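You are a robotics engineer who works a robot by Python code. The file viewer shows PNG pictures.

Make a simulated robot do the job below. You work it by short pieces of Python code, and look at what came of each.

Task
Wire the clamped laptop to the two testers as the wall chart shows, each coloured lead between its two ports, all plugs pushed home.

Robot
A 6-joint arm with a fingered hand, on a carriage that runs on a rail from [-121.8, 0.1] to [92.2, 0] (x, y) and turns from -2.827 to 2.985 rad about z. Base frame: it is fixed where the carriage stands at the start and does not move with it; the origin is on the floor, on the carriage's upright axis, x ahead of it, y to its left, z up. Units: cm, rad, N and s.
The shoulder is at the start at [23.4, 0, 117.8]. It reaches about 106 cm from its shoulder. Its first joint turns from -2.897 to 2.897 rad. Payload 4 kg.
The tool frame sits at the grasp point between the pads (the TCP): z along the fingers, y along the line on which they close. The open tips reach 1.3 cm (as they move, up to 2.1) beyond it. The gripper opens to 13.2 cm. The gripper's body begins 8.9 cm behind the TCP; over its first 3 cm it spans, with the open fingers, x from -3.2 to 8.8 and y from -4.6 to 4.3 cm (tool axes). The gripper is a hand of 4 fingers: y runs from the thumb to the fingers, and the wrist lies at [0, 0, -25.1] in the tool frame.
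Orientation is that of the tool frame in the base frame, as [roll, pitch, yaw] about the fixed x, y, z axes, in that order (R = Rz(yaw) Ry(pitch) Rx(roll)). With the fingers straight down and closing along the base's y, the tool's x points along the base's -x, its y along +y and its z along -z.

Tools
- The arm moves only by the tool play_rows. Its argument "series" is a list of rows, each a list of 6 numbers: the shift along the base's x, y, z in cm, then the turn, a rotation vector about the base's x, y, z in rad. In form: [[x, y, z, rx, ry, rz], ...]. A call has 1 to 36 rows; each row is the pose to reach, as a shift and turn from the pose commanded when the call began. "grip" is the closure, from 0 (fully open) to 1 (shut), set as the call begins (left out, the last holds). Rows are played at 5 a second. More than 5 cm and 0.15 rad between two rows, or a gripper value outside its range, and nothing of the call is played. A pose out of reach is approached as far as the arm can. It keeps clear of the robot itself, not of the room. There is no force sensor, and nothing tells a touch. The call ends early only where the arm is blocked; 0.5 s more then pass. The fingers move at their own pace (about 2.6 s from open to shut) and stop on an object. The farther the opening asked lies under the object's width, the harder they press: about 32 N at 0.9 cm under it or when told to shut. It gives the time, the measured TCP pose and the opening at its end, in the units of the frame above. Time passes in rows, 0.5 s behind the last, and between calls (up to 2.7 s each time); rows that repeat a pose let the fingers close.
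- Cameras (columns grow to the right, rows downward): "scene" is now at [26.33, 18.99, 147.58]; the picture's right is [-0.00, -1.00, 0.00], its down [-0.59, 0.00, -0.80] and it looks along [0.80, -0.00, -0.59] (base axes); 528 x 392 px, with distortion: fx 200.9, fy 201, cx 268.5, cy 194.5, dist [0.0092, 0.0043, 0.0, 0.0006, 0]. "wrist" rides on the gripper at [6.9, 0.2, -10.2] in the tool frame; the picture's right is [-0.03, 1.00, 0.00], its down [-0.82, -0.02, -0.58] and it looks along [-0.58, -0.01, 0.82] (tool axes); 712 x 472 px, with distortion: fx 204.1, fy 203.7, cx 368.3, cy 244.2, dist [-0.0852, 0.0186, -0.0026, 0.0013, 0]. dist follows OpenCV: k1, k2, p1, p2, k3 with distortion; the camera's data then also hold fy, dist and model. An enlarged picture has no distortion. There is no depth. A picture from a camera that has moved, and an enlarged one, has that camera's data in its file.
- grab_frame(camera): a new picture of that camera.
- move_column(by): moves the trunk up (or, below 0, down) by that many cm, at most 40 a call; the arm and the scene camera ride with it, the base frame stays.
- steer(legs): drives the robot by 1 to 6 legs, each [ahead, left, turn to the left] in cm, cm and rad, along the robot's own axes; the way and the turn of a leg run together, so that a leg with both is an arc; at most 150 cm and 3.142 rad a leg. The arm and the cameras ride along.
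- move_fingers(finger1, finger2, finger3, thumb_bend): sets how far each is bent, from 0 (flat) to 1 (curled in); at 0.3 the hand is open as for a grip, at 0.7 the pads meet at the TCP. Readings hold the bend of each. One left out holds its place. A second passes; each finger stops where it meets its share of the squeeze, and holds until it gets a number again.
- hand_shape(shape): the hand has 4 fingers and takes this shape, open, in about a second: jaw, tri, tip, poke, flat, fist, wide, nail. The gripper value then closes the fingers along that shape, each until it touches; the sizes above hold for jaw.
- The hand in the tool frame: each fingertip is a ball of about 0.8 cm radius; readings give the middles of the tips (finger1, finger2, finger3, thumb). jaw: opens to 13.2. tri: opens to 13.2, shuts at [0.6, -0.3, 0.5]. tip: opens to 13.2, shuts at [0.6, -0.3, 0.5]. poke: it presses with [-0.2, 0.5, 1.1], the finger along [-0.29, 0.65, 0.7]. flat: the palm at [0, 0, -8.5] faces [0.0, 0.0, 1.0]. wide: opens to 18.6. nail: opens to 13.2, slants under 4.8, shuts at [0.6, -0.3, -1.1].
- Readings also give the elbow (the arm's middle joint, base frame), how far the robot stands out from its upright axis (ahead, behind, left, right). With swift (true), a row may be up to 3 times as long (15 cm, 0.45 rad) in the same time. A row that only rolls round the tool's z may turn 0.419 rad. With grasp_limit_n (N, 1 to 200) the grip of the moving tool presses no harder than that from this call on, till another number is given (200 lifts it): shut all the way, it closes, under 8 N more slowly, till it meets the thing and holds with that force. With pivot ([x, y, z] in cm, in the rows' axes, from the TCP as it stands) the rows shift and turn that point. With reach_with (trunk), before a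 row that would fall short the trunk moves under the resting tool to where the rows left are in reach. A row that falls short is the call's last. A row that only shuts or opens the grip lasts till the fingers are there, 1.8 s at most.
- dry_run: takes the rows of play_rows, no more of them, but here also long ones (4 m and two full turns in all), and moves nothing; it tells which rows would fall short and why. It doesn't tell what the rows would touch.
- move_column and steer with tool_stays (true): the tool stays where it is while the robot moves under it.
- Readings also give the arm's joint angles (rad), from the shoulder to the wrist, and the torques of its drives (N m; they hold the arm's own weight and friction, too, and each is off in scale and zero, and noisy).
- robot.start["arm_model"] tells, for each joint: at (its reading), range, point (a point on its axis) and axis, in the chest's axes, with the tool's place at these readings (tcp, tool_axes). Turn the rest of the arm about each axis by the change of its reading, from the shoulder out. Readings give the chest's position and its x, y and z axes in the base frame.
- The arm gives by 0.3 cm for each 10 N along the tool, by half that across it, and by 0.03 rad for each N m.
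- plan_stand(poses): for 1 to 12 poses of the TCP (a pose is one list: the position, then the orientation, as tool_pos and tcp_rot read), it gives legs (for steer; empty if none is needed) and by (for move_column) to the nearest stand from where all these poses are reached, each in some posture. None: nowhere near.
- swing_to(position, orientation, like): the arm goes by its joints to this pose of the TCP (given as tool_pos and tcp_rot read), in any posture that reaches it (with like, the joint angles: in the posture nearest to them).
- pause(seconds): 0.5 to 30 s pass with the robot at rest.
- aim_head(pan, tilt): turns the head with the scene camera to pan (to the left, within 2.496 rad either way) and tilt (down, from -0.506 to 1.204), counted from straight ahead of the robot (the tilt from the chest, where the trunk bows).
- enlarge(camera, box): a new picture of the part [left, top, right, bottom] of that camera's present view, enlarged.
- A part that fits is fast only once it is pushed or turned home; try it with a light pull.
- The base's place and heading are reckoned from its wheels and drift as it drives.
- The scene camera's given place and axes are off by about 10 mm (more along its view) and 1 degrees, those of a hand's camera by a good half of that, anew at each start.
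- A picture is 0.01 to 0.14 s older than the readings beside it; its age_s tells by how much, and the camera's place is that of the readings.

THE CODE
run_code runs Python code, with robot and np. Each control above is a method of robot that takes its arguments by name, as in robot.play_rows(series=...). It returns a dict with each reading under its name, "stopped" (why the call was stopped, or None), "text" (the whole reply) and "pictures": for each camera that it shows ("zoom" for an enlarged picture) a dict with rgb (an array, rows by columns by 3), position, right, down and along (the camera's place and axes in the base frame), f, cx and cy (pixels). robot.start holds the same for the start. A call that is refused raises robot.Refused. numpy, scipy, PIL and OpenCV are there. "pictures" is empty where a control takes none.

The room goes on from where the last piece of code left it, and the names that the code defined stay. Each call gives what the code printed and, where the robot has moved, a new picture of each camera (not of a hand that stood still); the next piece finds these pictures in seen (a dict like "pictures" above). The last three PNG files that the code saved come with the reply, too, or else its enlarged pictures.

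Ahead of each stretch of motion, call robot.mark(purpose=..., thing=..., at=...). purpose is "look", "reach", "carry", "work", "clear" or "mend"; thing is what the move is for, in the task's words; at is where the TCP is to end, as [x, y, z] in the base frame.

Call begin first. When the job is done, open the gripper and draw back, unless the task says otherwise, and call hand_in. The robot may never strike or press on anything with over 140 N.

Request:
begin()

```text
The code runs in /workdir/runs/start0.
time: 0.0
tool_pos: [72.14, -38.92, 107.68]
tcp_rot: [3.141, 0.001, -3.141]
width: 13.19
shape: jaw
bend: [0.3, 0.3, 0.3, 0.3]
fingertips: [[1.84, 7.36, 0.48], [-1.79, 7.37, 0.44], [-1.87, -7.46, 0.54], [1.72, -7.45, 0.52]]
joint angles: [0.674, 0.639, 0.0, 1.497, 0.0, 1.005, -2.244]
joint torques: [-0.85, -24.5, 0.05, -7.28, -0.14, -0.07, -0.12]
elbow: [45.6, -17.78, 149.48]
trunk travel left (down, up): [-49.3, 13.5]
robot x, y, heading: [-0.26, -0.28, 0.001]
stands out: [115.2, 144.8, 24.8, 47.2]
chest position: [23.4, 0.09, 117.82]
chest axes: [[1.0, 0.0, 0.0], [0.0, 1.0, 0.0], [0.0, 0.0, 1.0]]
head pan, tilt: [-0.002, 0.635]
at 0 s; pictures: scene, wrist
```

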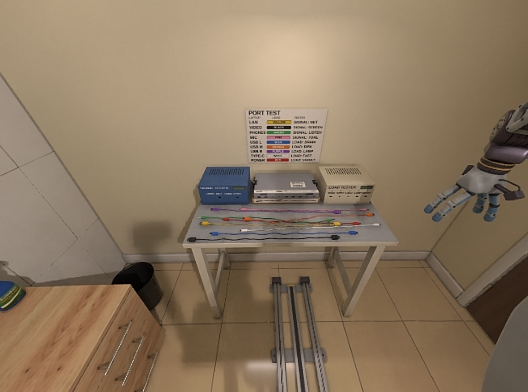

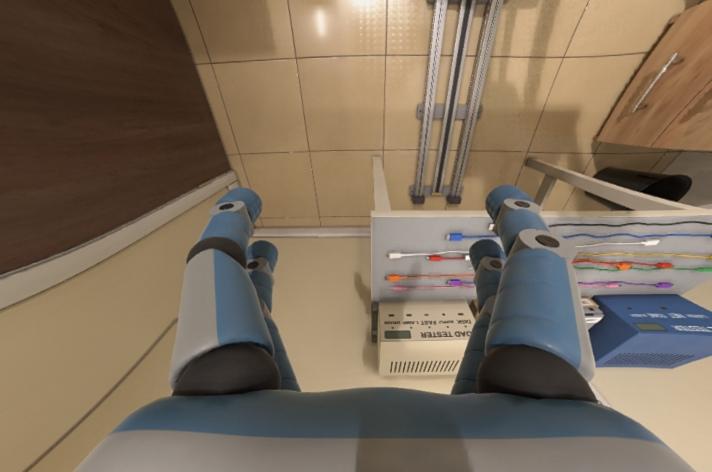

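```python
from PIL import Image
import json
print({k:(v if k!='pictures' else None) for k,v in robot.start.items() if k!='text'})
r=robot.enlarge(camera='scene',box=[238,102,334,170]); Image.fromarray(r['pictures']['zoom']['rgb']).save('a.png')
print({k:v for k,v in r['pictures']['zoom'].items() if k!='rgb'}, r['pictures']['zoom']['rgb'].shape)
r=robot.enlarge(camera='scene',box=[175,155,405,255]); Image.fromarray(r['pictures']['zoom']['rgb']).save('b.png')
print(r['text'])
```

```text
{'stopped': None, 'time': 0.0, 'tool_pos': [72.14, -38.92, 107.68], 'tcp_rot': [3.141, 0.001, -3.141], 'width': 13.19, 'shape': 'jaw', 'bend': [0.3, 0.3, 0.3, 0.3], 'fingertips': [[1.84, 7.36, 0.48], [-1.79, 7.37, 0.44], [-1.87, -7.46, 0.54], [1.72, -7.45, 0.52]], 'joint angles': [0.674, 0.639, 0.0, 1.497, 0.0, 1.005, -2.244], 'joint torques': [-0.85, -24.5, 0.05, -7.28, -0.14, -0.07, -0.12], 'elbow': [45.6, -17.78, 149.48], 'trunk travel left (down, up)': [-49.3, 13.5], 'robot x, y, heading': [-0.26, -0.28, 0.001], 'stands out': [115.2, 144.8, 24.8, 47.2], 'chest position': [23.4, 0.09, 117.82], 'chest axes': [[1.0, 0.0, 0.0], [0.0, 1.0, 0.0], [0.0, 0.0, 1.0]], 'head pan, tilt': [-0.002, 0.635], 'pictures': None, 'arm_model': {'at': [0.67335, 0.63844, 0.0, 1.49767, -0.00017, 1.00531, -2.24414], 'range': [[-2.86234, 2.86234], [-1.46608, 2.05949], [0.0, 0.0], [0.03491, 2.56563], [-2.86234, 2.86234], [-2.00713, 2.00713], [-3.00197, 3.00197]], 'point': [[0.0, 0.0, -16.25], [0.0, 0.0, 0.0], [5.93, -4.73, 10.21], [22.27, -17.76, 31.66], [31.89, -25.44, 28.6], [48.77, -38.9, 14.9], [48.77, -38.9, 7.9]], 'axis': [[0.0, 0.0, -1.0], [0.6236, 0.7818, 0.0], [0.0, 0.0, 0.0], [0.6236, 0.7818, 0.0], [0.6601, -0.5265, -0.5358], [0.6235, 0.7818, -0.0001], [0.0, -0.0001, -1.0]], 'slides': [False, False, False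, False, False, False, False], 'tcp': [48.77, -38.9, -10.24], 'tool_axes': [[-1.0, -0.0001, 0.0], [-0.0001, 1.0, -0.0001], [0.0, -0.0001, -1.0]]}}
{'position': array([ 26.33,  18.99, 147.58]), 'right': array([-0.0016, -1.    ,  0.    ]), 'down': array([-0.594 ,  0.0009, -0.8045]), 'along': array([ 0.8045, -0.0013, -0.594 ]), 'f': 1106.7, 'cx': 167.8, 'cy': 517.6, 'age_s': 0.052} (393, 528, 3)
2.31 times; it has an f, cx and cy of its own
at 0 s; pictures: a.png, b.png
```

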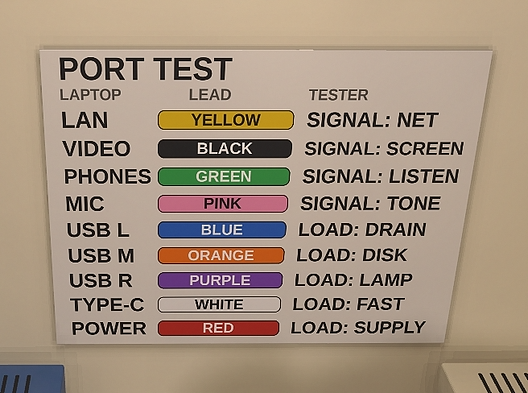

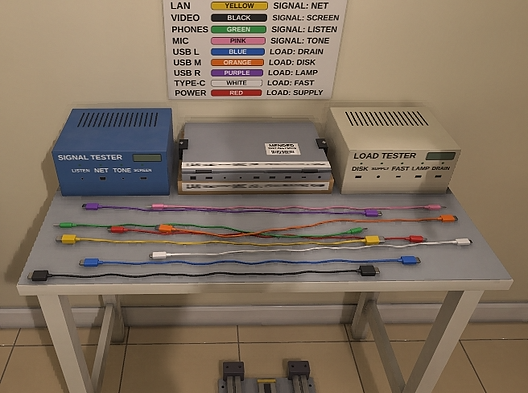

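```python
def zoom(cam,box,name=None):
    r=robot.enlarge(camera=cam,box=[float(b) for b in box]); p=r['pictures']['zoom']
    if name: Image.fromarray(p['rgb']).save(name)
    return p
z1=zoom('scene',[195,160,260,210],'a.png')
z2=zoom('scene',[248,165,324,210],'b.png')
z3=zoom('scene',[315,160,380,210],'c.png')
```

```text
at 0 s; pictures: a.png, b.png, c.png
```

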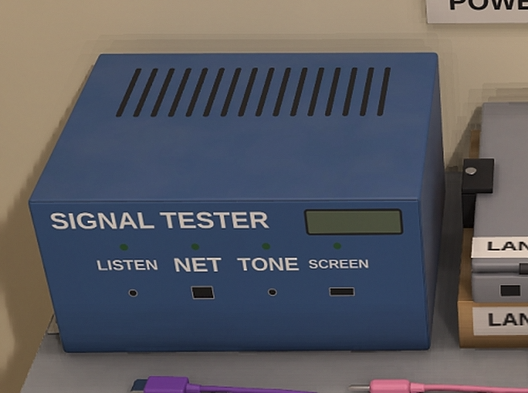

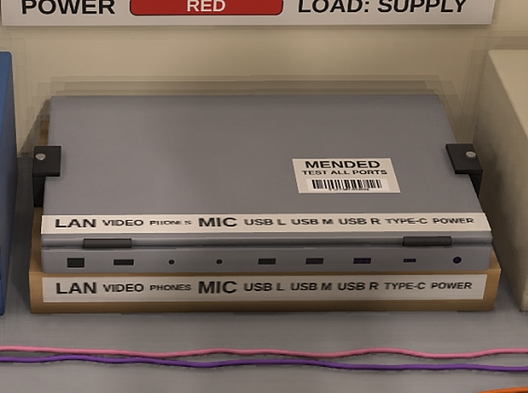

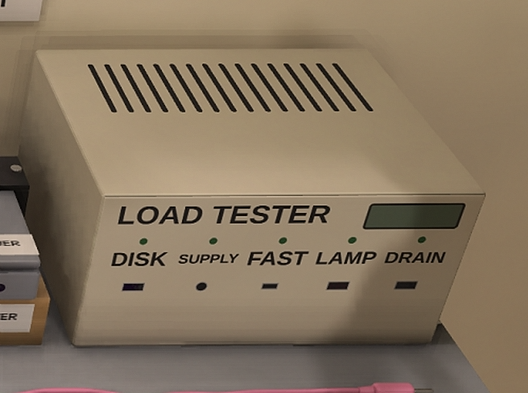

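```python
z4=zoom('scene',[180,198,268,250],'a.png')
z5=zoom('scene',[316,198,404,250],'b.png')
z6=zoom('scene',[248,198,336,250],'c.png')
print(robot.start['text'])
```

```text
time: 0.0
tool_pos: [72.14, -38.92, 107.68]
tcp_rot: [3.141, 0.001, -3.141]
width: 13.19
shape: jaw
bend: [0.3, 0.3, 0.3, 0.3]
fingertips: [[1.84, 7.36, 0.48], [-1.79, 7.37, 0.44], [-1.87, -7.46, 0.54], [1.72, -7.45, 0.52]]
joint angles: [0.674, 0.639, 0.0, 1.497, 0.0, 1.005, -2.244]
joint torques: [-0.85, -24.5, 0.05, -7.28, -0.14, -0.07, -0.12]
elbow: [45.6, -17.78, 149.48]
trunk travel left (down, up): [-49.3, 13.5]
robot x, y, heading: [-0.26, -0.28, 0.001]
stands out: [115.2, 144.8, 24.8, 47.2]
chest position: [23.4, 0.09, 117.82]
chest axes: [[1.0, 0.0, 0.0], [0.0, 1.0, 0.0], [0.0, 0.0, 1.0]]
head pan, tilt: [-0.002, 0.635]
at 0 s; pictures: a.png, b.png, c.png
```

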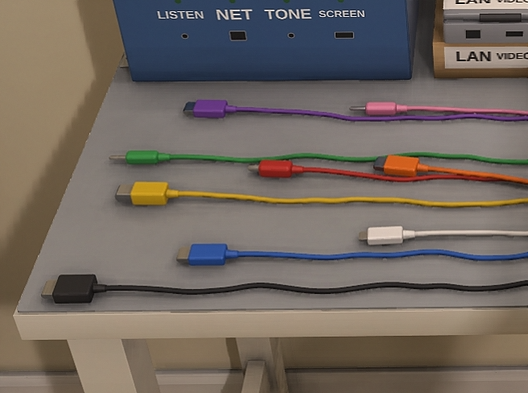

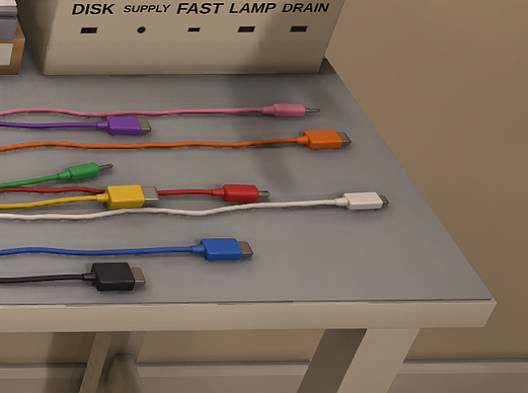

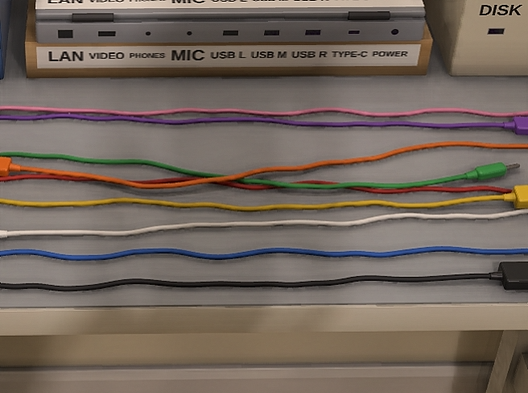

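```python
import cv2
S0=robot.start['pictures']['scene']; W0=robot.start['pictures']['wrist']
print({k:v for k,v in S0.items() if k!='rgb'}); print({k:v for k,v in W0.items() if k!='rgb'})
def ray(p,u,v):
    if 'dist' in p and p.get('dist') is not None and np.any(p['dist']):
        K=np.array([[p['f'],0,p['cx']],[0,p.get('fy',p['f']),p['cy']],[0,0,1.]])
        xy=cv2.undistortPointsIter(np.array([[[u,v]]],float),K,np.array(p['dist'],float),None,None,(3,100,1e-9))[0,0]
    else: xy=np.array([(u-p['cx'])/p['f'],(v-p['cy'])/p.get('fy',p['f'])])
    d=np.array(p['right'])*xy[0]+np.array(p['down'])*xy[1]+np.array(p['along'])
    return np.array(p['position'],float),d/np.linalg.norm(d)
def hit(p,u,v,val,ax=2):
    o,d=ray(p,u,v); return o+d*(val-o[ax])/d[ax]
def proj(p,X):
    d=np.array(X,float)-np.array(p['position']); x=d@p['right']/(d@p['along']); y=d@p['down']/(d@p['along'])
    if 'dist' in p and p.get('dist') is not None:
        k1,k2,p1,p2,k3=p['dist']; r2=x*x+y*y; c=1+k1*r2+k2*r2**2+k3*r2**3
        x,y=x*c+2*p1*x*y+p2*(r2+2*x*x), y*c+p1*(r2+2*y*y)+2*p2*x*y
    return np.array([p['cx']+p['f']*x,p['cy']+p.get('fy',p['f'])*y])
def tri(obs):
    A=np.zeros((3,3));b=np.zeros(3);rs=[]
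    for p,u,v in obs:
        o,d=ray(p,u,v);M=np.eye(3)-np.outer(d,d);A+=M;b+=M@o;rs.append((o,M))
    X=np.linalg.solve(A,b);return X,[round(float(np.linalg.norm(M@(X-o))),2) for o,M in rs]
z7=zoom('scene',[170,225,410,330],'a.png')
z8=zoom('wrist',[360,190,712,390],'b.png')
z9=zoom('wrist',[370,220,480,340],'c.png')
for q in [(218,318),(347,315)]: print(hit(S0,*q,0))
print(tri([(S0,398,241),(W0,371,211)]))
```

```text
{'position': array([ 26.33,  18.99, 147.58]), 'right': array([-0.0016, -1.    ,  0.    ]), 'down': array([-0.594 ,  0.0009, -0.8045]), 'along': array([ 0.8045, -0.0013, -0.594 ]), 'f': 200.9, 'cx': 268.5, 'cy': 194.5, 'fy': 201.0, 'dist': array([0.0092, 0.0043, 0.    , 0.0006, 0.    ]), 'model': 'radial', 'age_s': 0.052}
{'position': array([ 65.15, -38.65, 117.87]), 'right': array([2.490e-02, 9.997e-01, 5.000e-04]), 'down': array([ 0.8155, -0.0207,  0.5784]), 'along': array([ 0.5782, -0.014 , -0.8157]), 'f': 204.1, 'cx': 368.3, 'cy': 244.2, 'fy': 203.7, 'dist': array([-0.0852,  0.0186, -0.0026,  0.0013,  0.    ]), 'model': 'radial', 'age_s': 0.024}
[86.33362503 52.92626256  0.        ]
[ 88.20082237 -34.46809958   0.        ]
(array([ 85.23653029, -38.3318568 ,  78.00346146]), [0.55, 0.55])
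at 0 s; pictures: a.png, b.png, c.png
```

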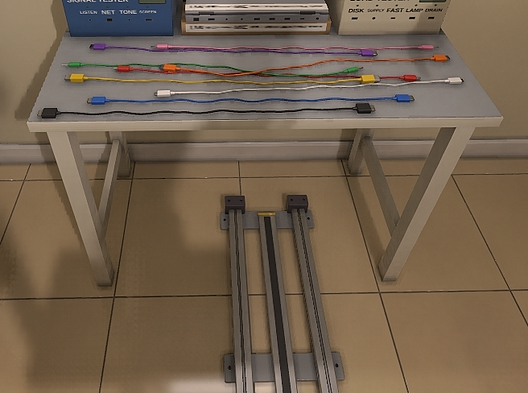

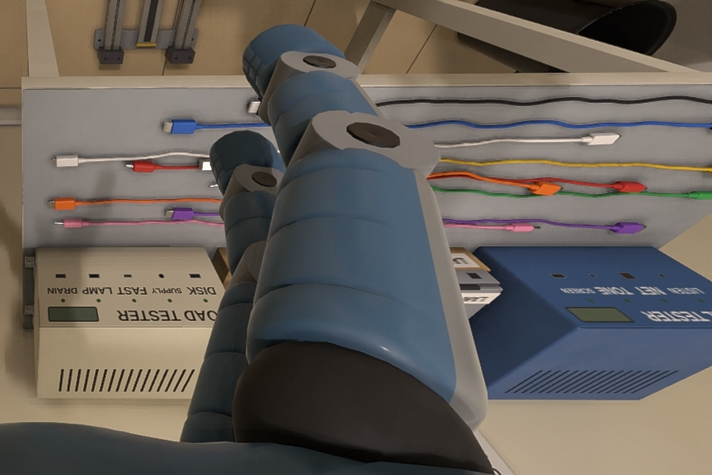

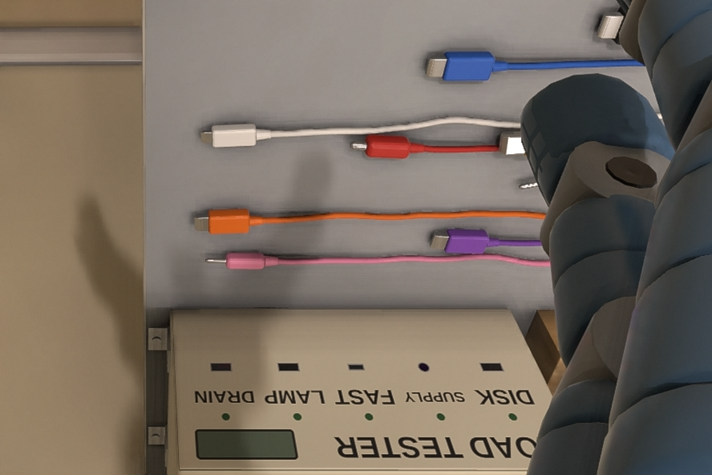

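```python
pts={'DISK':((z3,133,287),(z9,491,367)),'SUPPLY':((z3,201,286),(z9,423,367)),'FAST':((z3,270,286),(z9,356,367)),'LAMP':((z3,338,285),(z9,288,367)),'DRAIN':((z3,406,285),(z9,220,367)),
'tester bot right':((z3,432,343),(z9,171,310)),'tester bot left':((z3,75,345),(z9,508,309)),
'blueR':((z5,221,249),(z9,468,66)),'whiteR':((z5,364,201),(z9,235,136)),'redR':((z5,241,193),(z9,388,147)),'orangeR':((z5,323,140),(z9,228,222)),'pinkR':((z5,289,110),(z9,245,261)),'purpleR':((z5,123,126),(z9,467,241)),
'LISTEN':((z1,133,293),(z8,670,276)),'NET':((z1,203,293),(z8,627,276)),'SCREEN':((z1,342,292),(z8,559,275)),
'purpleL':((z4,210,109),(z8,626,229)),'pinkL':((z4,381,109),(z8,523,229)),'redL':((z4,275,169),(z8,628,187)),'whiteL':((z4,385,236),(z8,603,140)),
'corner':((z5,495,300),(z8,22,89))}
for k,o in pts.items():
    X,e=tri(o);print(k,X.round(1),e)
```

```text
DISK [112.6 -14.4  83.7] [0.99, 0.99]
SUPPLY [112.8 -19.1  83.6] [0.92, 0.92]
FAST [112.8 -23.8  83.5] [0.89, 0.89]
LAMP [113.1 -28.6  83.3] [0.83, 0.83]
DRAIN [113.4 -33.4  83. ] [0.8, 0.8]
tester bot right [113.6 -36.8  77.7] [0.78, 0.78]
tester bot left [112.6 -11.2  78.7] [1.0, 1.0]
blueR [ 90.4 -19.4  79.2] [0.58, 0.58]
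whiteR [ 95.9 -32.9  78.7] [0.5, 0.5]
redR [ 96.5 -23.1  79.2] [0.62, 0.62]
orangeR [103.7 -32.9  78.3] [0.64, 0.64]
pinkR [107.5 -31.5  78.5] [0.68, 0.68]
purpleR [105.  -16.2  79. ] [0.83, 0.83]
LISTEN [111.6  49.1  84.8] [1.61, 1.61]
NET [112.3  44.6  84.3] [1.59, 1.59]
SCREEN [112.   35.2  84.3] [1.42, 1.42]
purpleL [108.1  47.1  79.5] [1.65, 1.65]
pinkL [107.6  32.   79.8] [1.54, 1.54]
redL [100.   40.   79.7] [1.45, 1.45]
whiteL [92.3 30.2 79.8] [1.36, 1.36]
corner [ 86.1 -38.6  77.8] [0.18, 0.18]
at 0 s; pictures: none, as the robot has not moved
```

```python
h1=zoom('scene',[410,140,528,228],'a.png')
h2=zoom('wrist',[150,160,370,420],'b.png')
h3=zoom('wrist',[420,160,640,420],'c.png')
print(robot.plan_stand(poses=[[110,49,84,3.141,0,-3.141],[110,-33,84,3.141,0,-3.141],[88,52,79,3.141,0,-1.571],[88,-10,79,3.141,0,1.571],[108,32,79,3.141,0,-1.571],[108,-32,79,3.141,0,1.571]]))
```

```text
{'stopped': None, 'text': 'legs: [[37.54, -0.02, 0.0], [0.0, 0.0, 0.262]]\nby: 0.0', 'legs': [[37.54, -0.02, 0.0], [0.0, 0.0, 0.262]], 'by': 0.0, 'pictures': {}}
at 0 s; pictures: scene, wrist, a.png, b.png, c.png
```

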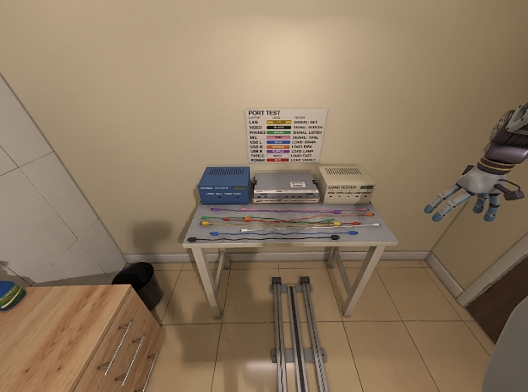

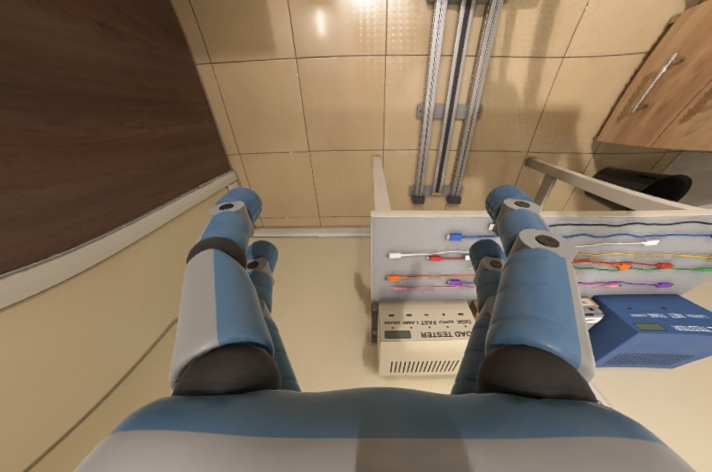

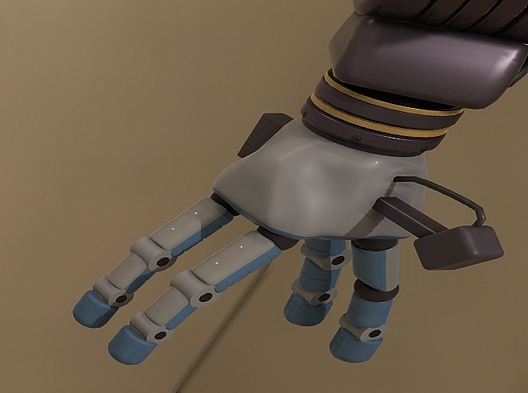

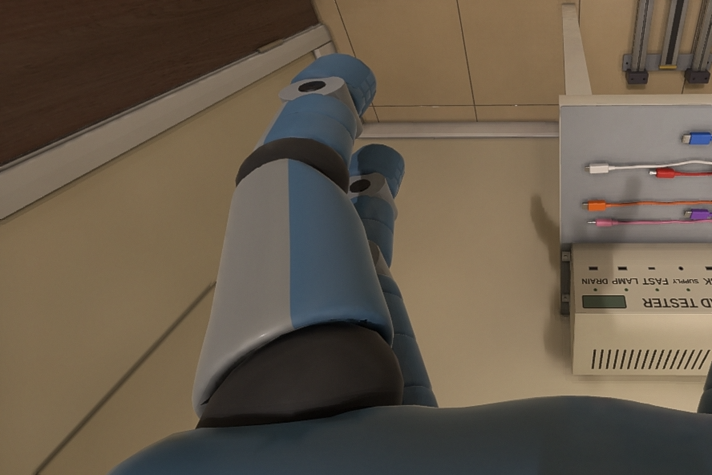

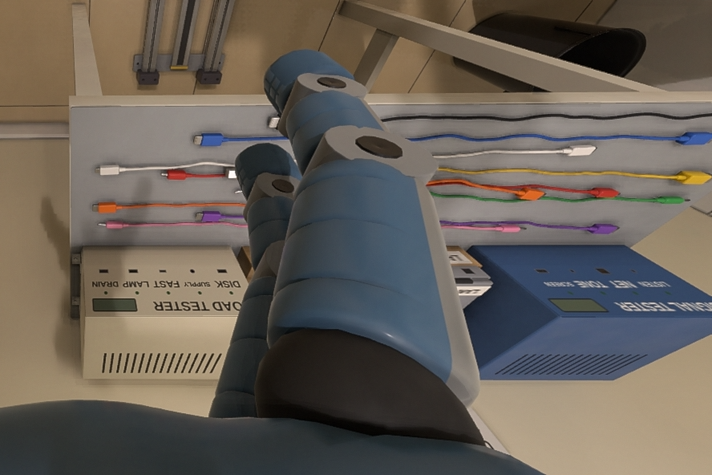

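```python
from scipy.spatial.transform import Rotation as Rot
from scipy.optimize import least_squares
AM=robot.start['arm_model']
def fk(q):
    R=np.eye(3);t=np.zeros(3)
    for i in range(7):
        a=np.array(AM['axis'][i],float)
        if np.linalg.norm(a)<.5: continue
        Ri=Rot.from_rotvec(a/np.linalg.norm(a)*(q[i]-AM['at'][i])).as_matrix();p=np.array(AM['point'][i])
        t=t+R@(p-Ri@p);R=R@Ri
    return R@np.array(AM['tcp'])+t,R@np.array(AM['tool_axes']).T
def toolR(yaw,tilt=0,roll=0):
    # yaw: heading of the plug's nose (tool -x); tilt: fingers lean toward the nose
    return Rot.from_euler('z',yaw).as_matrix()@Rot.from_euler('x',roll).as_matrix()@Rot.from_euler('y',-tilt).as_matrix()@np.diag([-1.,1,-1])
def ik(P,R,bx,head,zc=117.82):
    Rc=Rot.from_euler('z',head).as_matrix();c=np.array([bx,0,0])+Rc@np.array([23.4,0,zc])
    Pl=Rc.T@(np.array(P)-c);Rl=Rc.T@R
    j1=-np.arctan2(Pl[1],Pl[0]);yw=np.arctan2(-Rl[1,0],-Rl[0,0])
    def f(x):
        p,r=fk(np.insert(x,2,0));return np.r_[p-Pl,30*Rot.from_matrix(r@Rl.T).as_rotvec()]
    s=least_squares(f,[j1,.6,1.5,0,1,-1.57-yw-j1]);return s.x.round(2),round(s.cost,3)
for bx,hd in [(37.5,0),(37.5,.262),(32,0)]:
    print(bx,hd)
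    for P,y in [([108,49,84],0),([108,-33,84],0),([88,52,79],1.57),([88,-10,79],-1.57),([108,30,79],1.57),([92,28,79],1.57),([108,-31,79],-1.57),([108,9,84],0)]:
        print('  ',P,y,ik(P,toolR(y),bx,hd))
```

```text
37.5 0
   [108, 49, 84] 0 (array([-0.81,  1.09,  1.3 , -0.  ,  0.75, -0.77]), np.float64(0.0))
   [108, -33, 84] 0 (array([ 0.61,  0.92,  1.73, -0.  ,  0.49, -2.18]), np.float64(0.0))
   [88, 52, 79] 1.57 (array([-1.09,  1.03,  1.65, -0.  ,  0.46, -2.05]), np.float64(0.0))
   [88, -10, 79] -1.57 (array([ 0.35,  0.89,  2.53,  0.  , -0.28, -0.35]), np.float64(0.0))
   [108, 30, 79] 1.57 (array([-0.57,  1.  ,  1.75, -0.  ,  0.39, -2.57]), np.float64(0.0))
   [92, 28, 79] 1.57 (array([-0.73,  0.89,  2.19, -0.  ,  0.06, -2.41]), np.float64(0.0))
   [108, -31, 79] -1.57 (array([ 0.58,  1.01,  1.73, -0.  ,  0.4 , -0.58]), np.float64(0.0))
   [108, 9, 84] 0 (array([-0.19,  0.81,  2.04, -0.  ,  0.29, -1.38]), np.float64(0.0))
37.5 0.262
   [108, 49, 84] 0 (array([-0.47,  1.02,  1.47, -0.  ,  0.65, -0.84]), np.float64(0.0))
   [108, -33, 84] 0 (array([ 0.95,  0.98,  1.57, -0.  ,  0.59, -2.25]), np.float64(0.0))
   [88, 52, 79] 1.57 (array([-0.76,  0.98,  1.82, -0.  ,  0.34, -2.12]), np.float64(0.0))
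   [88, -10, 79] -1.57 (array([ 0.78,  0.88,  2.45,  0.  , -0.19, -0.52]), np.float64(0.0))
   [108, 30, 79] 1.57 (array([-0.2 ,  0.97,  1.83, -0.  ,  0.34, -2.68]), np.float64(0.0))
   [92, 28, 79] 1.57 (array([-0.34,  0.88,  2.28,  0.  , -0.01, -2.54]), np.float64(0.0))
   [108, -31, 79] -1.57 (array([ 0.92,  1.06,  1.58, -0.  ,  0.5 , -0.66]), np.float64(0.0))
   [108, 9, 84] 0 (array([ 0.2 ,  0.81,  2.04, -0.  ,  0.29, -1.51]), np.float64(0.0))
32 0
   [108, 49, 84] 0 (array([-0.75,  1.17,  1.1 , -0.  ,  0.87, -0.82]), np.float64(0.0))
   [108, -33, 84] 0 (array([ 0.56,  0.99,  1.56, -0.  ,  0.6 , -2.13]), np.float64(0.0))
   [88, 52, 79] 1.57 (array([-1.01,  1.07,  1.55, -0.  ,  0.52, -2.13]), np.float64(0.0))
   [88, -10, 79] -1.57 (array([ 0.3 ,  0.87,  2.4 ,  0.  , -0.13, -0.3 ]), np.float64(0.0))
   [108, 30, 79] 1.57 (array([-0.52,  1.06,  1.58, -0.  ,  0.5 , -2.62]), np.float64(0.0))
   [92, 28, 79] 1.57 (array([-0.65,  0.91,  2.06, -0.  ,  0.16, -2.49]), np.float64(0.0))
   [108, -31, 79] -1.57 (array([ 0.53,  1.06,  1.56, -0.  ,  0.52, -0.53]), np.float64(0.0))
   [108, 9, 84] 0 (array([-0.17,  0.87,  1.87, -0.  ,  0.4 , -1.4 ]), np.float64(0.0))
at 0 s; pictures: none, as the robot has not moved
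```

```python
for bx,hd,zc in [(32,0,98),(32,0,92),(28,0,92),(32,0.2,92)]:
    print(bx,hd,zc)
    for P,y,t in [([108,49,84],0,.2),([110,49,92],0,0),([108,-33,84],0,.2),([88,52,79],1.57,0),([88,-10,79],-1.57,0),([108,30,79],1.57,0),([92,28,79],1.57,0),([108,-31,79],-1.57,0),([108,9,84],0,.2),([90,5,80],0,.2)]:
        q,c=ik(P,toolR(y,t),bx,hd,zc);print('  ',P,y,q,c)
```

```text
32 0 98
   [108, 49, 84] 0 [-0.8   0.82  1.27 -0.18  0.91 -0.67] 0.0
   [110, 49, 92] 0 [-0.73  0.9   0.88 -0.    1.36 -0.84] 0.0
   [108, -33, 84] 0 [ 0.61  0.6   1.7   0.18  0.68 -2.31] 0.0
   [88, 52, 79] 1.57 [-1.01  0.73  1.6  -0.    0.82 -2.13] 0.0
   [88, -10, 79] -1.57 [ 0.3   0.29  2.46 -0.    0.39 -0.3 ] 0.0
   [108, 30, 79] 1.57 [-0.52  0.71  1.63 -0.    0.8  -2.62] 0.0
   [92, 28, 79] 1.57 [-0.65  0.47  2.11 -0.    0.56 -2.49] 0.0
   [108, -31, 79] -1.57 [ 0.53  0.72  1.61 -0.    0.81 -0.53] 0.0
   [108, 9, 84] 0 [-0.19  0.43  2.02 -0.08  0.5  -1.32] 0.0
   [90, 5, 80] 0 [-0.17  0.22  2.57 -0.21  0.16 -1.2 ] 0.0
32 0 92
   [108, 49, 84] 0 [-0.8   0.76  1.22 -0.17  1.03 -0.69] 0.0
   [110, 49, 92] 0 [-0.73  0.9   0.74 -0.    1.51 -0.84] 0.0
   [108, -33, 84] 0 [ 0.61  0.52  1.65  0.16  0.81 -2.28] 0.0
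   [88, 52, 79] 1.57 [-1.01  0.65  1.56 -0.    0.93 -2.13] 0.0
   [88, -10, 79] -1.57 [ 0.3   0.15  2.42 -0.    0.58 -0.3 ] 0.0
   [108, 30, 79] 1.57 [-0.52  0.63  1.59 -0.    0.92 -2.62] 0.0
   [92, 28, 79] 1.57 [-0.65  0.36  2.08 -0.    0.7  -2.49] 0.0
   [108, -31, 79] -1.57 [ 0.53  0.64  1.57 -0.    0.93 -0.53] 0.0
   [108, 9, 84] 0 [-0.19  0.34  1.96 -0.06  0.65 -1.34] 0.0
   [90, 5, 80] 0 [-0.17  0.06  2.52 -0.09  0.37 -1.32] 0.0
28 0 92
   [108, 49, 84] 0 [-0.76  0.84  1.06 -0.15  1.1  -0.75] 0.0
   [110, 49, 92] 0 [-0.7   1.16  0.2  -0.    1.78 -0.87] 0.0
   [108, -33, 84] 0 [ 0.57  0.6   1.52  0.14  0.86 -2.22] 0.0
   [88, 52, 79] 1.57 [-0.96  0.7   1.47 -0.    0.97 -2.18] 0.0
   [88, -10, 79] -1.57 [ 0.27  0.22  2.31 -0.    0.61 -0.27] 0.0
   [108, 30, 79] 1.57 [-0.49  0.71  1.45 -0.    0.98 -2.65] 0.0
   [92, 28, 79] 1.57 [-0.6   0.42  1.98 -0.    0.74 -2.54] 0.0
   [108, -31, 79] -1.57 [ 0.5   0.72  1.43 -0.    0.99 -0.5 ] 0.0
   [108, 9, 84] 0 [-0.17  0.41  1.84 -0.05  0.69 -1.36] 0.0
   [90, 5, 80] 0 [-0.15  0.13  2.41 -0.08  0.4  -1.36] 0.0
32 0.2 92
   [108, 49, 84] 0 [-0.55  0.69  1.35 -0.17  0.96 -0.74] 0.0
   [110, 49, 92] 0 [-0.48  0.79  0.94 -0.    1.42 -0.89] 0.0
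   [108, -33, 84] 0 [ 0.86  0.59  1.53  0.16  0.87 -2.33] 0.0
   [88, 52, 79] 1.57 [-0.76  0.58  1.7  -0.    0.87 -2.18] 0.0
   [88, -10, 79] -1.57 [ 0.62  0.18  2.36 -0.    0.6  -0.42] 0.0
   [108, 30, 79] 1.57 [-0.25  0.6   1.66 -0.    0.89 -2.7 ] 0.0
   [92, 28, 79] 1.57 [-0.36  0.32  2.15 -0.    0.68 -2.58] 0.0
   [108, -31, 79] -1.57 [ 0.79  0.7   1.46 -0.    0.98 -0.59] 0.0
   [108, 9, 84] 0 [ 0.11  0.33  1.97 -0.03  0.64 -1.46] 0.0
   [90, 5, 80] 0 [ 0.19  0.06  2.51 -0.01  0.37 -1.55] 0.0
at 0 s; pictures: none, as the robot has not moved
```

```python
import pickle,os
LOG=[];state={}
def upd(r):
    for k in ['tool_pos','tcp_rot','width','bend','fingertips','joint angles','joint torques','chest position','time']:
        if k in r: state[k]=r[k]
    return r
def brief(r):
    upd(r);print('t',r['time'],'stop',r['stopped'],'pos',r['tool_pos'],'rot',r['tcp_rot'],'w',r['width'],'bend',r['bend'],'chest',r['chest position'])
def tiles(cam,x0,y0,nx,ny,w,h):
    out=[]
    for j in range(ny):
        for i in range(nx):
            out.append(zoom(cam,[x0+i*w,y0+j*h,x0+(i+1)*w,y0+(j+1)*h]))
    return out
robot.mark(purpose='reach',thing='the leads on the table',at=[104,-39,107.7])
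r=robot.steer(legs=[[32,0,0]]);brief(r);print(r['text'])
SA=robot.grab_frame(camera='scene')['pictures']['scene']
def boxof(p,pts,m=4):
    uv=np.array([proj(p,X) for X in pts]);return [uv[:,0].min()-m,uv[:,1].min()-m,uv[:,0].max()+m,uv[:,1].max()+m]
A={}
for n,pp in dict(sig=[[112,55,78],[112,30,92]],lap=[[112,28,78],[112,-10,88]],load=[[112,-10,78],[112,-38,92]]).items():
    A[n]=zoom('scene',boxof(SA,pp))
r=robot.move_column(by=-22,tool_stays=True);brief(r)
```

```text
t 2.2 stop None pos [103.31, -38.75, 107.53] rot [3.141, 0.0, -3.138] w 13.19 bend [0.3, 0.3, 0.3, 0.3] chest [54.48, 0.1, 117.8]
time: 2.2
tool_pos: [103.31, -38.75, 107.53]
tcp_rot: [3.141, 0.0, -3.138]
width: 13.19
shape: jaw
bend: [0.3, 0.3, 0.3, 0.3]
fingertips: [[1.84, 7.36, 0.48], [-1.79, 7.37, 0.44], [-1.87, -7.46, 0.54], [1.72, -7.45, 0.52]]
joint angles: [0.674, 0.639, 0.0, 1.497, 0.0, 1.005, -2.244]
joint torques: [-0.8, -24.64, 0.27, -6.92, -0.01, -0.13, -0.11]
elbow: [76.85, -17.38, 149.33]
trunk travel left (down, up): [-49.3, 13.5]
robot x, y, heading: [31.32, -0.06, 0.003]
stands out: [84.2, 175.9, 24.8, 47.2]
chest position: [54.48, 0.1, 117.8]
chest axes: [[1.0, 0.0042, 0.0], [-0.0042, 1.0, 0.0], [0.0, 0.0, 1.0]]
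head pan, tilt: [-0.002, 0.635]
t 6.1 stop None pos [103.35, -38.6, 107.56] rot [3.141, 0.0, -3.136] w 13.19 bend [0.3, 0.3, 0.3, 0.3] chest [62.65, 0.08, 95.98]
at 6 s; pictures: scene, wrist, 020_zoom.png, 021_zoom.png, 022_zoom.png
```

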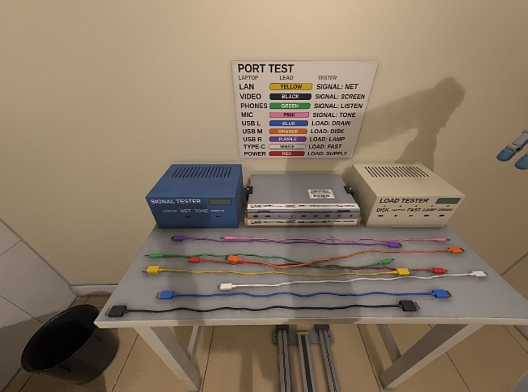

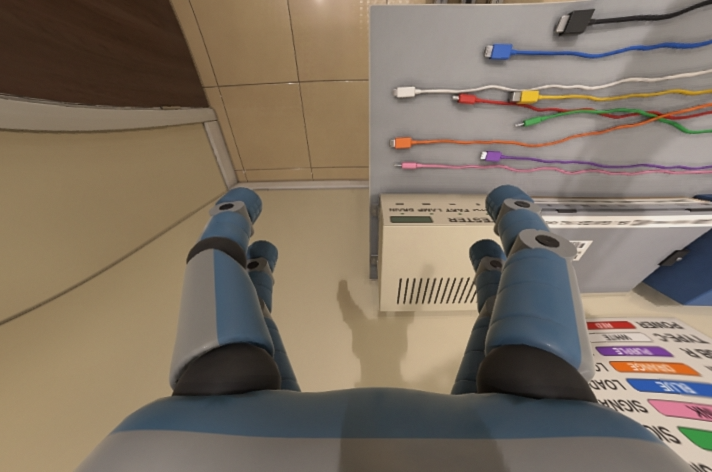

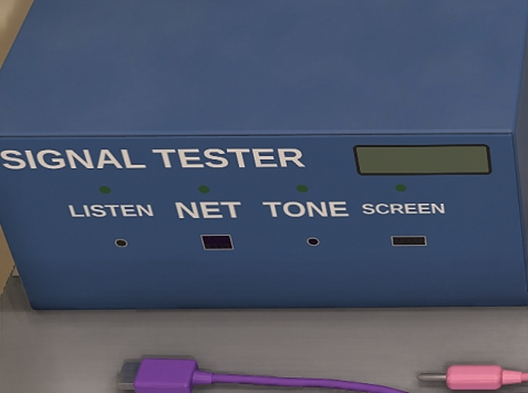

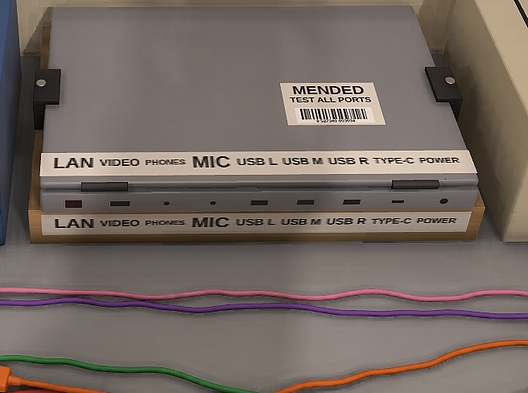

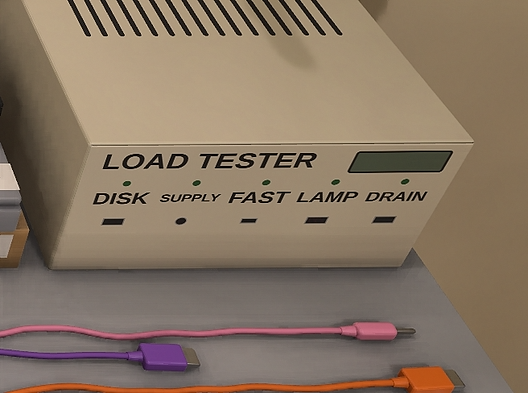

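```python
print(r['text'])
for bx in [39.25,33,31]:
  print(bx)
  for P,y,t in [([108,49,84],0,.2),([110,49,92],0,0),([88,-10,79],-1.57,0),([92,28,79],1.57,0),([108,9,84],0,.2),([90,5,80],0,0)]:
        q,c=ik(P,toolR(y,t),bx,0,96);print('  ',P,y,q,c)
SB=seen['scene'];WB=seen['wrist']
print({k:v for k,v in SB.items() if k!='rgb'})
zz=zoom('wrist',[380,70,560,190],'a.png')
zz2=zoom('wrist',[470,0,620,100],'b.png')
zz3=zoom('scene',[240,195,370,235],'c.png')
```

```text
time: 6.1
tool_pos: [103.35, -38.6, 107.56]
tcp_rot: [3.141, 0.0, -3.136]
width: 13.19
shape: jaw
bend: [0.3, 0.3, 0.3, 0.3]
fingertips: [[1.84, 7.36, 0.48], [-1.79, 7.37, 0.44], [-1.87, -7.46, 0.54], [1.72, -7.45, 0.52]]
joint angles: [0.766, 0.353, 0.0, 1.368, 0.0, 1.421, -2.337]
joint torques: [-0.89, -19.06, 0.1, -7.9, -0.07, -0.16, -0.09]
elbow: [76.07, -12.76, 134.4]
trunk travel left (down, up): [-27.3, 35.5]
robot x, y, heading: [31.27, 0.13, -0.0]
stands out: [84.1, 176.0, 24.8, 47.2]
chest position: [62.65, 0.08, 95.98]
chest axes: [[1.0, 0.0043, 0.0], [-0.0043, 1.0, 0.0], [0.0, 0.0, 1.0]]
head pan, tilt: [-0.002, 0.635]
39.25
   [108, 49, 84] 0 [-0.88  0.69  1.47 -0.2   0.86 -0.57] 0.0
   [110, 49, 92] 0 [-0.8   0.73  1.16 -0.    1.25 -0.77] 0.0
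   [88, -10, 79] -1.57 [ 0.38  0.13  2.63 -0.    0.38 -0.38] 0.0
   [92, 28, 79] 1.57 [-0.76  0.34  2.27 -0.    0.53 -2.38] 0.0
   [108, 9, 84] 0 [-0.22  0.27  2.21 -0.1   0.47 -1.27] 0.0
   [90, 5, 80] 0 [-0.18  0.11  2.61 -0.    0.43 -1.39] 0.0
33
   [108, 49, 84] 0 [-0.81  0.78  1.29 -0.18  0.94 -0.66] 0.0
   [110, 49, 92] 0 [-0.74  0.87  0.89 -0.    1.38 -0.83] 0.0
   [88, -10, 79] -1.57 [ 0.31  0.23  2.47 -0.    0.44 -0.31] 0.0
   [92, 28, 79] 1.57 [-0.67  0.42  2.13 -0.    0.59 -2.47] 0.0
   [108, 9, 84] 0 [-0.19  0.38  2.03 -0.07  0.54 -1.32] 0.0
   [90, 5, 80] 0 [-0.15  0.21  2.44 -0.    0.48 -1.42] 0.0
31
   [108, 49, 84] 0 [-0.79  0.82  1.22 -0.17  0.97 -0.69] 0.0
   [110, 49, 92] 0 [-0.72  0.93  0.78 -0.    1.44 -0.85] 0.0
   [88, -10, 79] -1.57 [ 0.29  0.26  2.42 -0.    0.46 -0.29] 0.0
   [92, 28, 79] 1.57 [-0.64  0.45  2.08 -0.    0.62 -2.5 ] 0.0
   [108, 9, 84] 0 [-0.18  0.41  1.97 -0.07  0.56 -1.33] 0.0
   [90, 5, 80] 0 [-0.14  0.25  2.39 -0.    0.5  -1.43] 0.0
{'position': array([ 65.59,  19.11, 125.77]), 'right': array([ 0.0027, -1.    ,  0.    ]), 'down': array([-0.594 , -0.0016, -0.8045]), 'along': array([ 0.8045,  0.0022, -0.594 ]), 'f': 200.9, 'cx': 268.5, 'cy': 194.5, 'fy': 201.0, 'dist': array([0.0092, 0.0043, 0.    , 0.0006, 0.    ]), 'model': 'radial', 'age_s': 0.034}
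at 6 s; pictures: a.png, b.png, c.png
```

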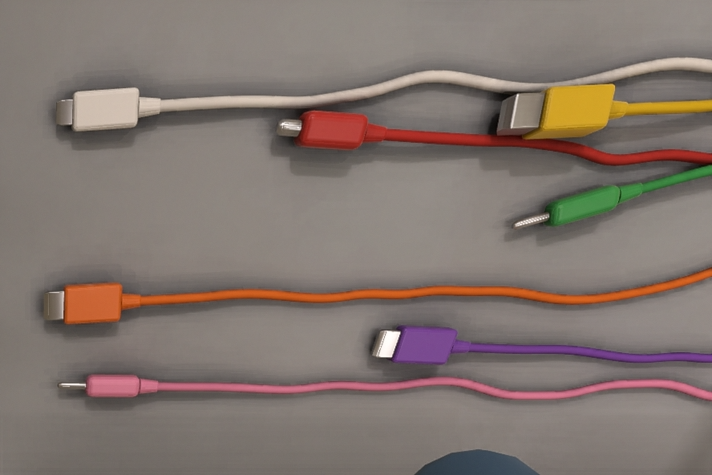

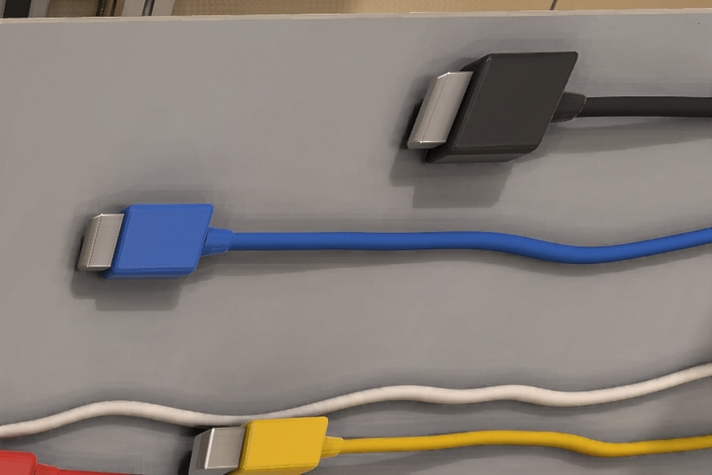

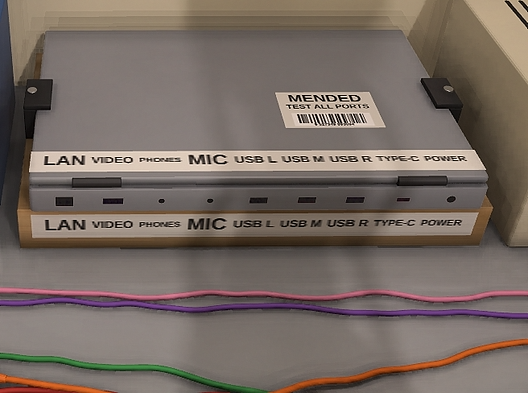

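```python
robot.mark(purpose='reach',thing='the leads on the table',at=[103.3,-38.6,107.6])
r=robot.steer(legs=[[-6,0,0]],tool_stays=True);brief(r)
r=robot.hand_shape(shape='tip');brief(r);print(r['text'])
```

```text
t 8.0 stop None pos [103.6, -38.66, 107.6] rot [3.141, 0.0, -3.138] w 13.19 bend [0.3, 0.3, 0.3, 0.3] chest [56.78, 0.13, 95.92]
t 8.8 stop None pos [103.58, -38.67, 107.61] rot [3.141, 0.0, -3.138] w 13.19 bend [0.3, 0.3, 0.3, 0.3] chest [56.78, 0.13, 95.92]
time: 8.8
tool_pos: [103.58, -38.67, 107.61]
tcp_rot: [3.141, 0.0, -3.138]
width: 13.19
shape: tip
bend: [0.3, 0.3, 0.3, 0.3]
fingertips: [[1.84, 7.36, 0.48], [-1.79, 7.37, 0.44], [-1.87, -7.46, 0.54], [1.72, -7.45, 0.52]]
joint angles: [0.696, 0.473, 0.0, 1.182, 0.0, 1.487, -2.267]
joint torques: [-0.54, -22.14, 0.04, -8.19, -0.11, -0.07, -0.12]
elbow: [74.27, -14.57, 132.04]
trunk travel left (down, up): [-27.4, 35.4]
robot x, y, heading: [25.4, -0.04, 0.002]
stands out: [90.1, 170.1, 24.8, 47.2]
chest position: [56.78, 0.13, 95.92]
chest axes: [[1.0, 0.0043, 0.0], [-0.0043, 1.0, 0.0], [0.0, 0.0, 1.0]]
head pan, tilt: [-0.002, 0.635]
at 9 s; pictures: scene, wrist
```

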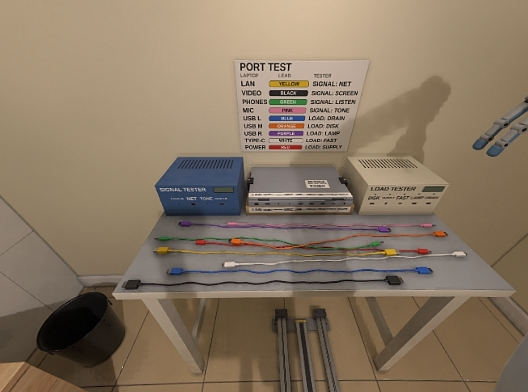

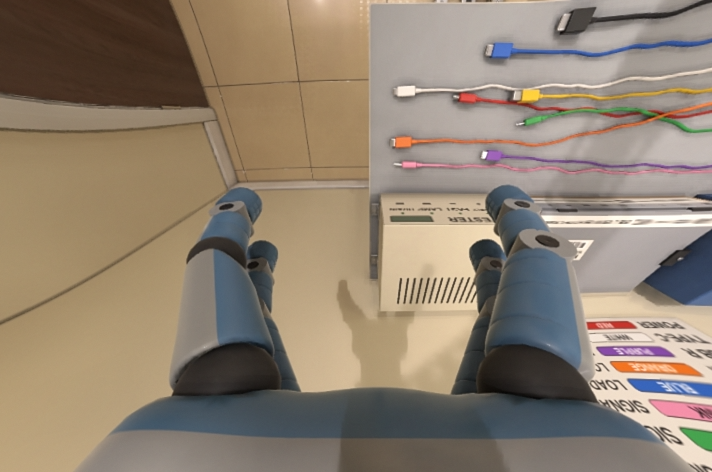

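```python
import time
def Rof(rpy): return Rot.from_euler('xyz',rpy).as_matrix()
def camR(p): 
    M=np.array([p['right'],p['down'],p['along']],float).T
    u,s,vt=np.linalg.svd(M);return u@vt
VIEWS=[]
def snap(cam,boxes,tag=''):
    ps=[zoom(cam,b) for b in boxes]
    v=dict(cam=cam,tag=tag,tiles=ps,pos=np.array(ps[0]['position'],float),R=camR(ps[0]),tp=np.array(state['tool_pos']),tR=Rof(state['tcp_rot']),id=len(VIEWS),q=state['joint angles'],tips=state['fingertips'])
    VIEWS.append(v);return v
def grid(x0,y0,x1,y1,w,h):
    nx=int(np.ceil((x1-x0)/(w*.92)));ny=int(np.ceil((y1-y0)/(h*.92)))
    xs=np.linspace(x0,x1-w,nx) if nx>1 else [ (x0+x1-w)/2];ys=np.linspace(y0,y1-h,ny) if ny>1 else [(y0+y1-h)/2]
    return [[x,y,x+w,y+h] for y in ys for x in xs]
t=time.time()
vs=snap('scene',grid(110,170,490,295,88,65.3),'start')
print(time.time()-t,len(vs['tiles']));t=time.time()
vw=snap('wrist',grid(360,0,712,260,178,118),'start')
print(time.time()-t,len(vw['tiles']))
for p in vw['tiles']+vs['tiles'][:3]: print(p['f'],p['cx'],p['cy'],p['rgb'].shape,p['position'],p['along'])
print(vw['tR'].T@(vw['pos']-vw['tp']), vw['tR'].T@vw['R'])
print(os.listdir('.')[:10])
```

```text
22.661755084991455 15
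18.21758723258972 9
707.3 51.7 924.7 (475, 712, 3) [ 96.6  -38.52 117.84] [ 0.576  -0.0127 -0.8174]
714.3 -279.7 933.6 (475, 712, 3) [ 96.6  -38.52 117.84] [ 0.576  -0.0127 -0.8174]
720.0 -599.4 941.1 (475, 712, 3) [ 96.6  -38.52 117.84] [ 0.576  -0.0127 -0.8174]
730.0 41.9 673.4 (475, 712, 3) [ 96.6  -38.52 117.84] [ 0.576  -0.0127 -0.8174]
720.2 -282.2 668.4 (475, 712, 3) [ 96.6  -38.52 117.84] [ 0.576  -0.0127 -0.8174]
741.3 -631.7 683.9 (475, 712, 3) [ 96.6  -38.52 117.84] [ 0.576  -0.0127 -0.8174]
765.8 32.0 409.4 (475, 712, 3) [ 96.6  -38.52 117.84] [ 0.576  -0.0127 -0.8174]
717.8 -280.2 400.5 (475, 712, 3) [ 96.6  -38.52 117.84] [ 0.576  -0.0127 -0.8174]
741.6 -633.8 405.1 (475, 712, 3) [ 96.6  -38.52 117.84] [ 0.576  -0.0127 -0.8174]
1211.5 951.5 147.2 (393, 528, 3) [ 59.65  19.08 125.77] [ 0.8045  0.0022 -0.594 ]
1207.2 512.9 147.4 (393, 528, 3) [ 59.65  19.08 125.77] [ 0.8045  0.0022 -0.594 ]
1207.2 75.0 147.4 (393, 528, 3) [ 59.65  19.08 125.77] [ 0.8045  0.0022 -0.594 ]
[  6.97941606   0.18113852 -10.22989444] [[-0.02430225 -0.8171195  -0.57595584]
 [ 0.99970344 -0.01896556 -0.01527533]
 [ 0.00155845 -0.57615626  0.81733808]]
['now.json', '.link', '.new', 'a.png', '.mark', 'c.png', '.shown', 'printed.txt', 'pics', 'b.png']
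at 9 s; pictures: 052_zoom.png, 053_zoom.png, 054_zoom.png
```

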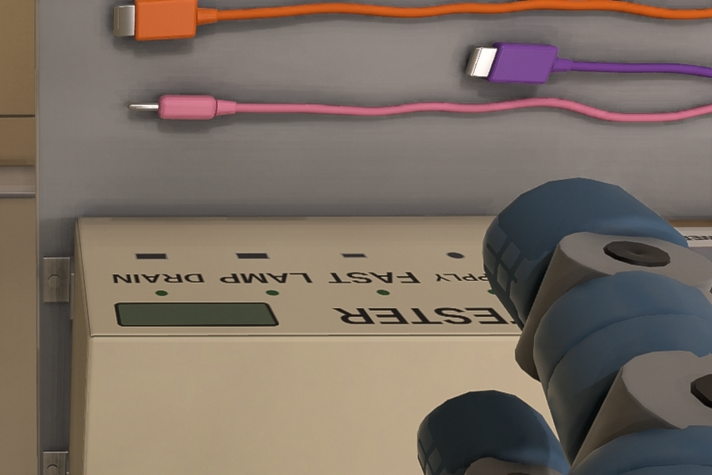

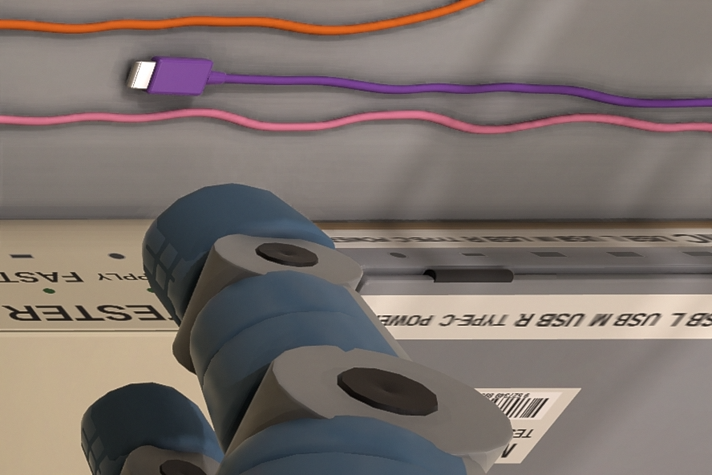

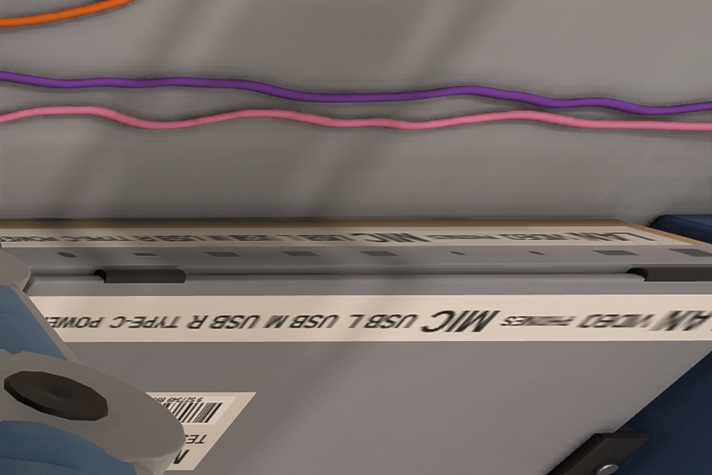

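```python
CAL={'wrist':np.zeros(6),'scene':np.zeros(6)}
def pose(v,cal=None):
    c=CAL[v['cam']] if cal is None else cal
    R=v['R']@Rot.from_rotvec(c[3:]).as_matrix();p=v['pos']+v['R']@c[:3]
    if 'd' in v and cal is None:
        R=R@Rot.from_rotvec(v['d'][3:]).as_matrix();p=p+v['R']@v['d'][:3]
    return p,R
def pn(v,X):
    p,R=pose(v);Y=(np.asarray(X,float)-p)@R
    return Y[...,:2]/Y[...,2:3]
def sample(v,N):
    out=np.zeros(N.shape[:2]+(3,),np.float32);best=np.zeros(N.shape[:2],np.float32)
    for t in v['tiles']:
        h,w=t['rgb'].shape[:2]
        U=(N[...,0]*t['f']+t['cx']).astype(np.float32);V=(N[...,1]*t['f']+t['cy']).astype(np.float32)
        m=np.minimum(np.minimum(U,w-1-U),np.minimum(V,h-1-V));sc=np.where(m>1,t['f']+np.minimum(m,60)*.5,0)
        k=sc>best
        if k.any():
            im=cv2.remap(t['rgb'],U,V,cv2.INTER_CUBIC,borderMode=cv2.BORDER_REPLICATE);out[k]=im[k];best[k]=sc[k]
    return out.clip(0,255).astype(np.uint8),best>0
def plane_pts(o,a,b,w,h,res):
    i,j=np.meshgrid(np.arange(int(w/res)),np.arange(int(h/res)))
    return np.array(o,float)+i[...,None]*res*np.array(a,float)+j[...,None]*res*np.array(b,float)
def rect(v,o,a,b,w,h,res):
    X=plane_pts(o,a,b,w,h,res);p,R=pose(v);Y=(X-p)@R;Y[...,2]=np.maximum(Y[...,2],1e-3)
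    return sample(v,Y[...,:2]/Y[...,2:3])[0]
def top(v,x0,x1,y0,y1,z,res=.1,step=5):
    im=rect(v,[x1,y1,z],[0,-1,0],[-1,0,0],y1-y0,x1-x0,res).copy()
    if step:
        for x in np.arange(np.ceil(x0/step)*step,x1,step):
            j=int(round((x1-x)/res));cv2.line(im,(0,j),(8,j),(0,255,255),1);cv2.putText(im,'%g'%x,(9,j+4),0,.38,(0,255,255),1)
        for y in np.arange(np.ceil(y0/step)*step,y1,step):
            i=int(round((y1-y)/res));cv2.line(im,(i,0),(i,8),(0,255,255),1);cv2.putText(im,'%g'%y,(i-9,20),0,.38,(0,255,255),1)
            for x in np.arange(np.ceil(x0/step)*step,x1,step): cv2.circle(im,(i,int(round((x1-x)/res))),1,(0,255,255),-1)
    return im
def front(v,x,y0,y1,z0,z1,res=.05): return rect(v,[x,y1,z1],[0,-1,0],[0,0,-1],y1-y0,z1-z0,res)
def save(n,*ims,ax=0):
    ims=list(ims);o=1-ax;m=max(i.shape[o] for i in ims)
    ims=[np.pad(i,((0,m-i.shape[0] if o==0 else 2),(0,m-i.shape[1] if o==1 else 2),(0,0))) for i in ims]
    Image.fromarray(np.concatenate(ims,ax)).save(n)
save('a.png',top(vs,83,118,-42,62,78.5,.08),top(vw,83,118,-42,62,78.5,.08))
save('b.png',front(vs,112.7,-42,58,76,94,.07),front(vw,112.7,-42,58,76,94,.07))
```

```text
at 9 s; pictures: a.png, b.png
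```

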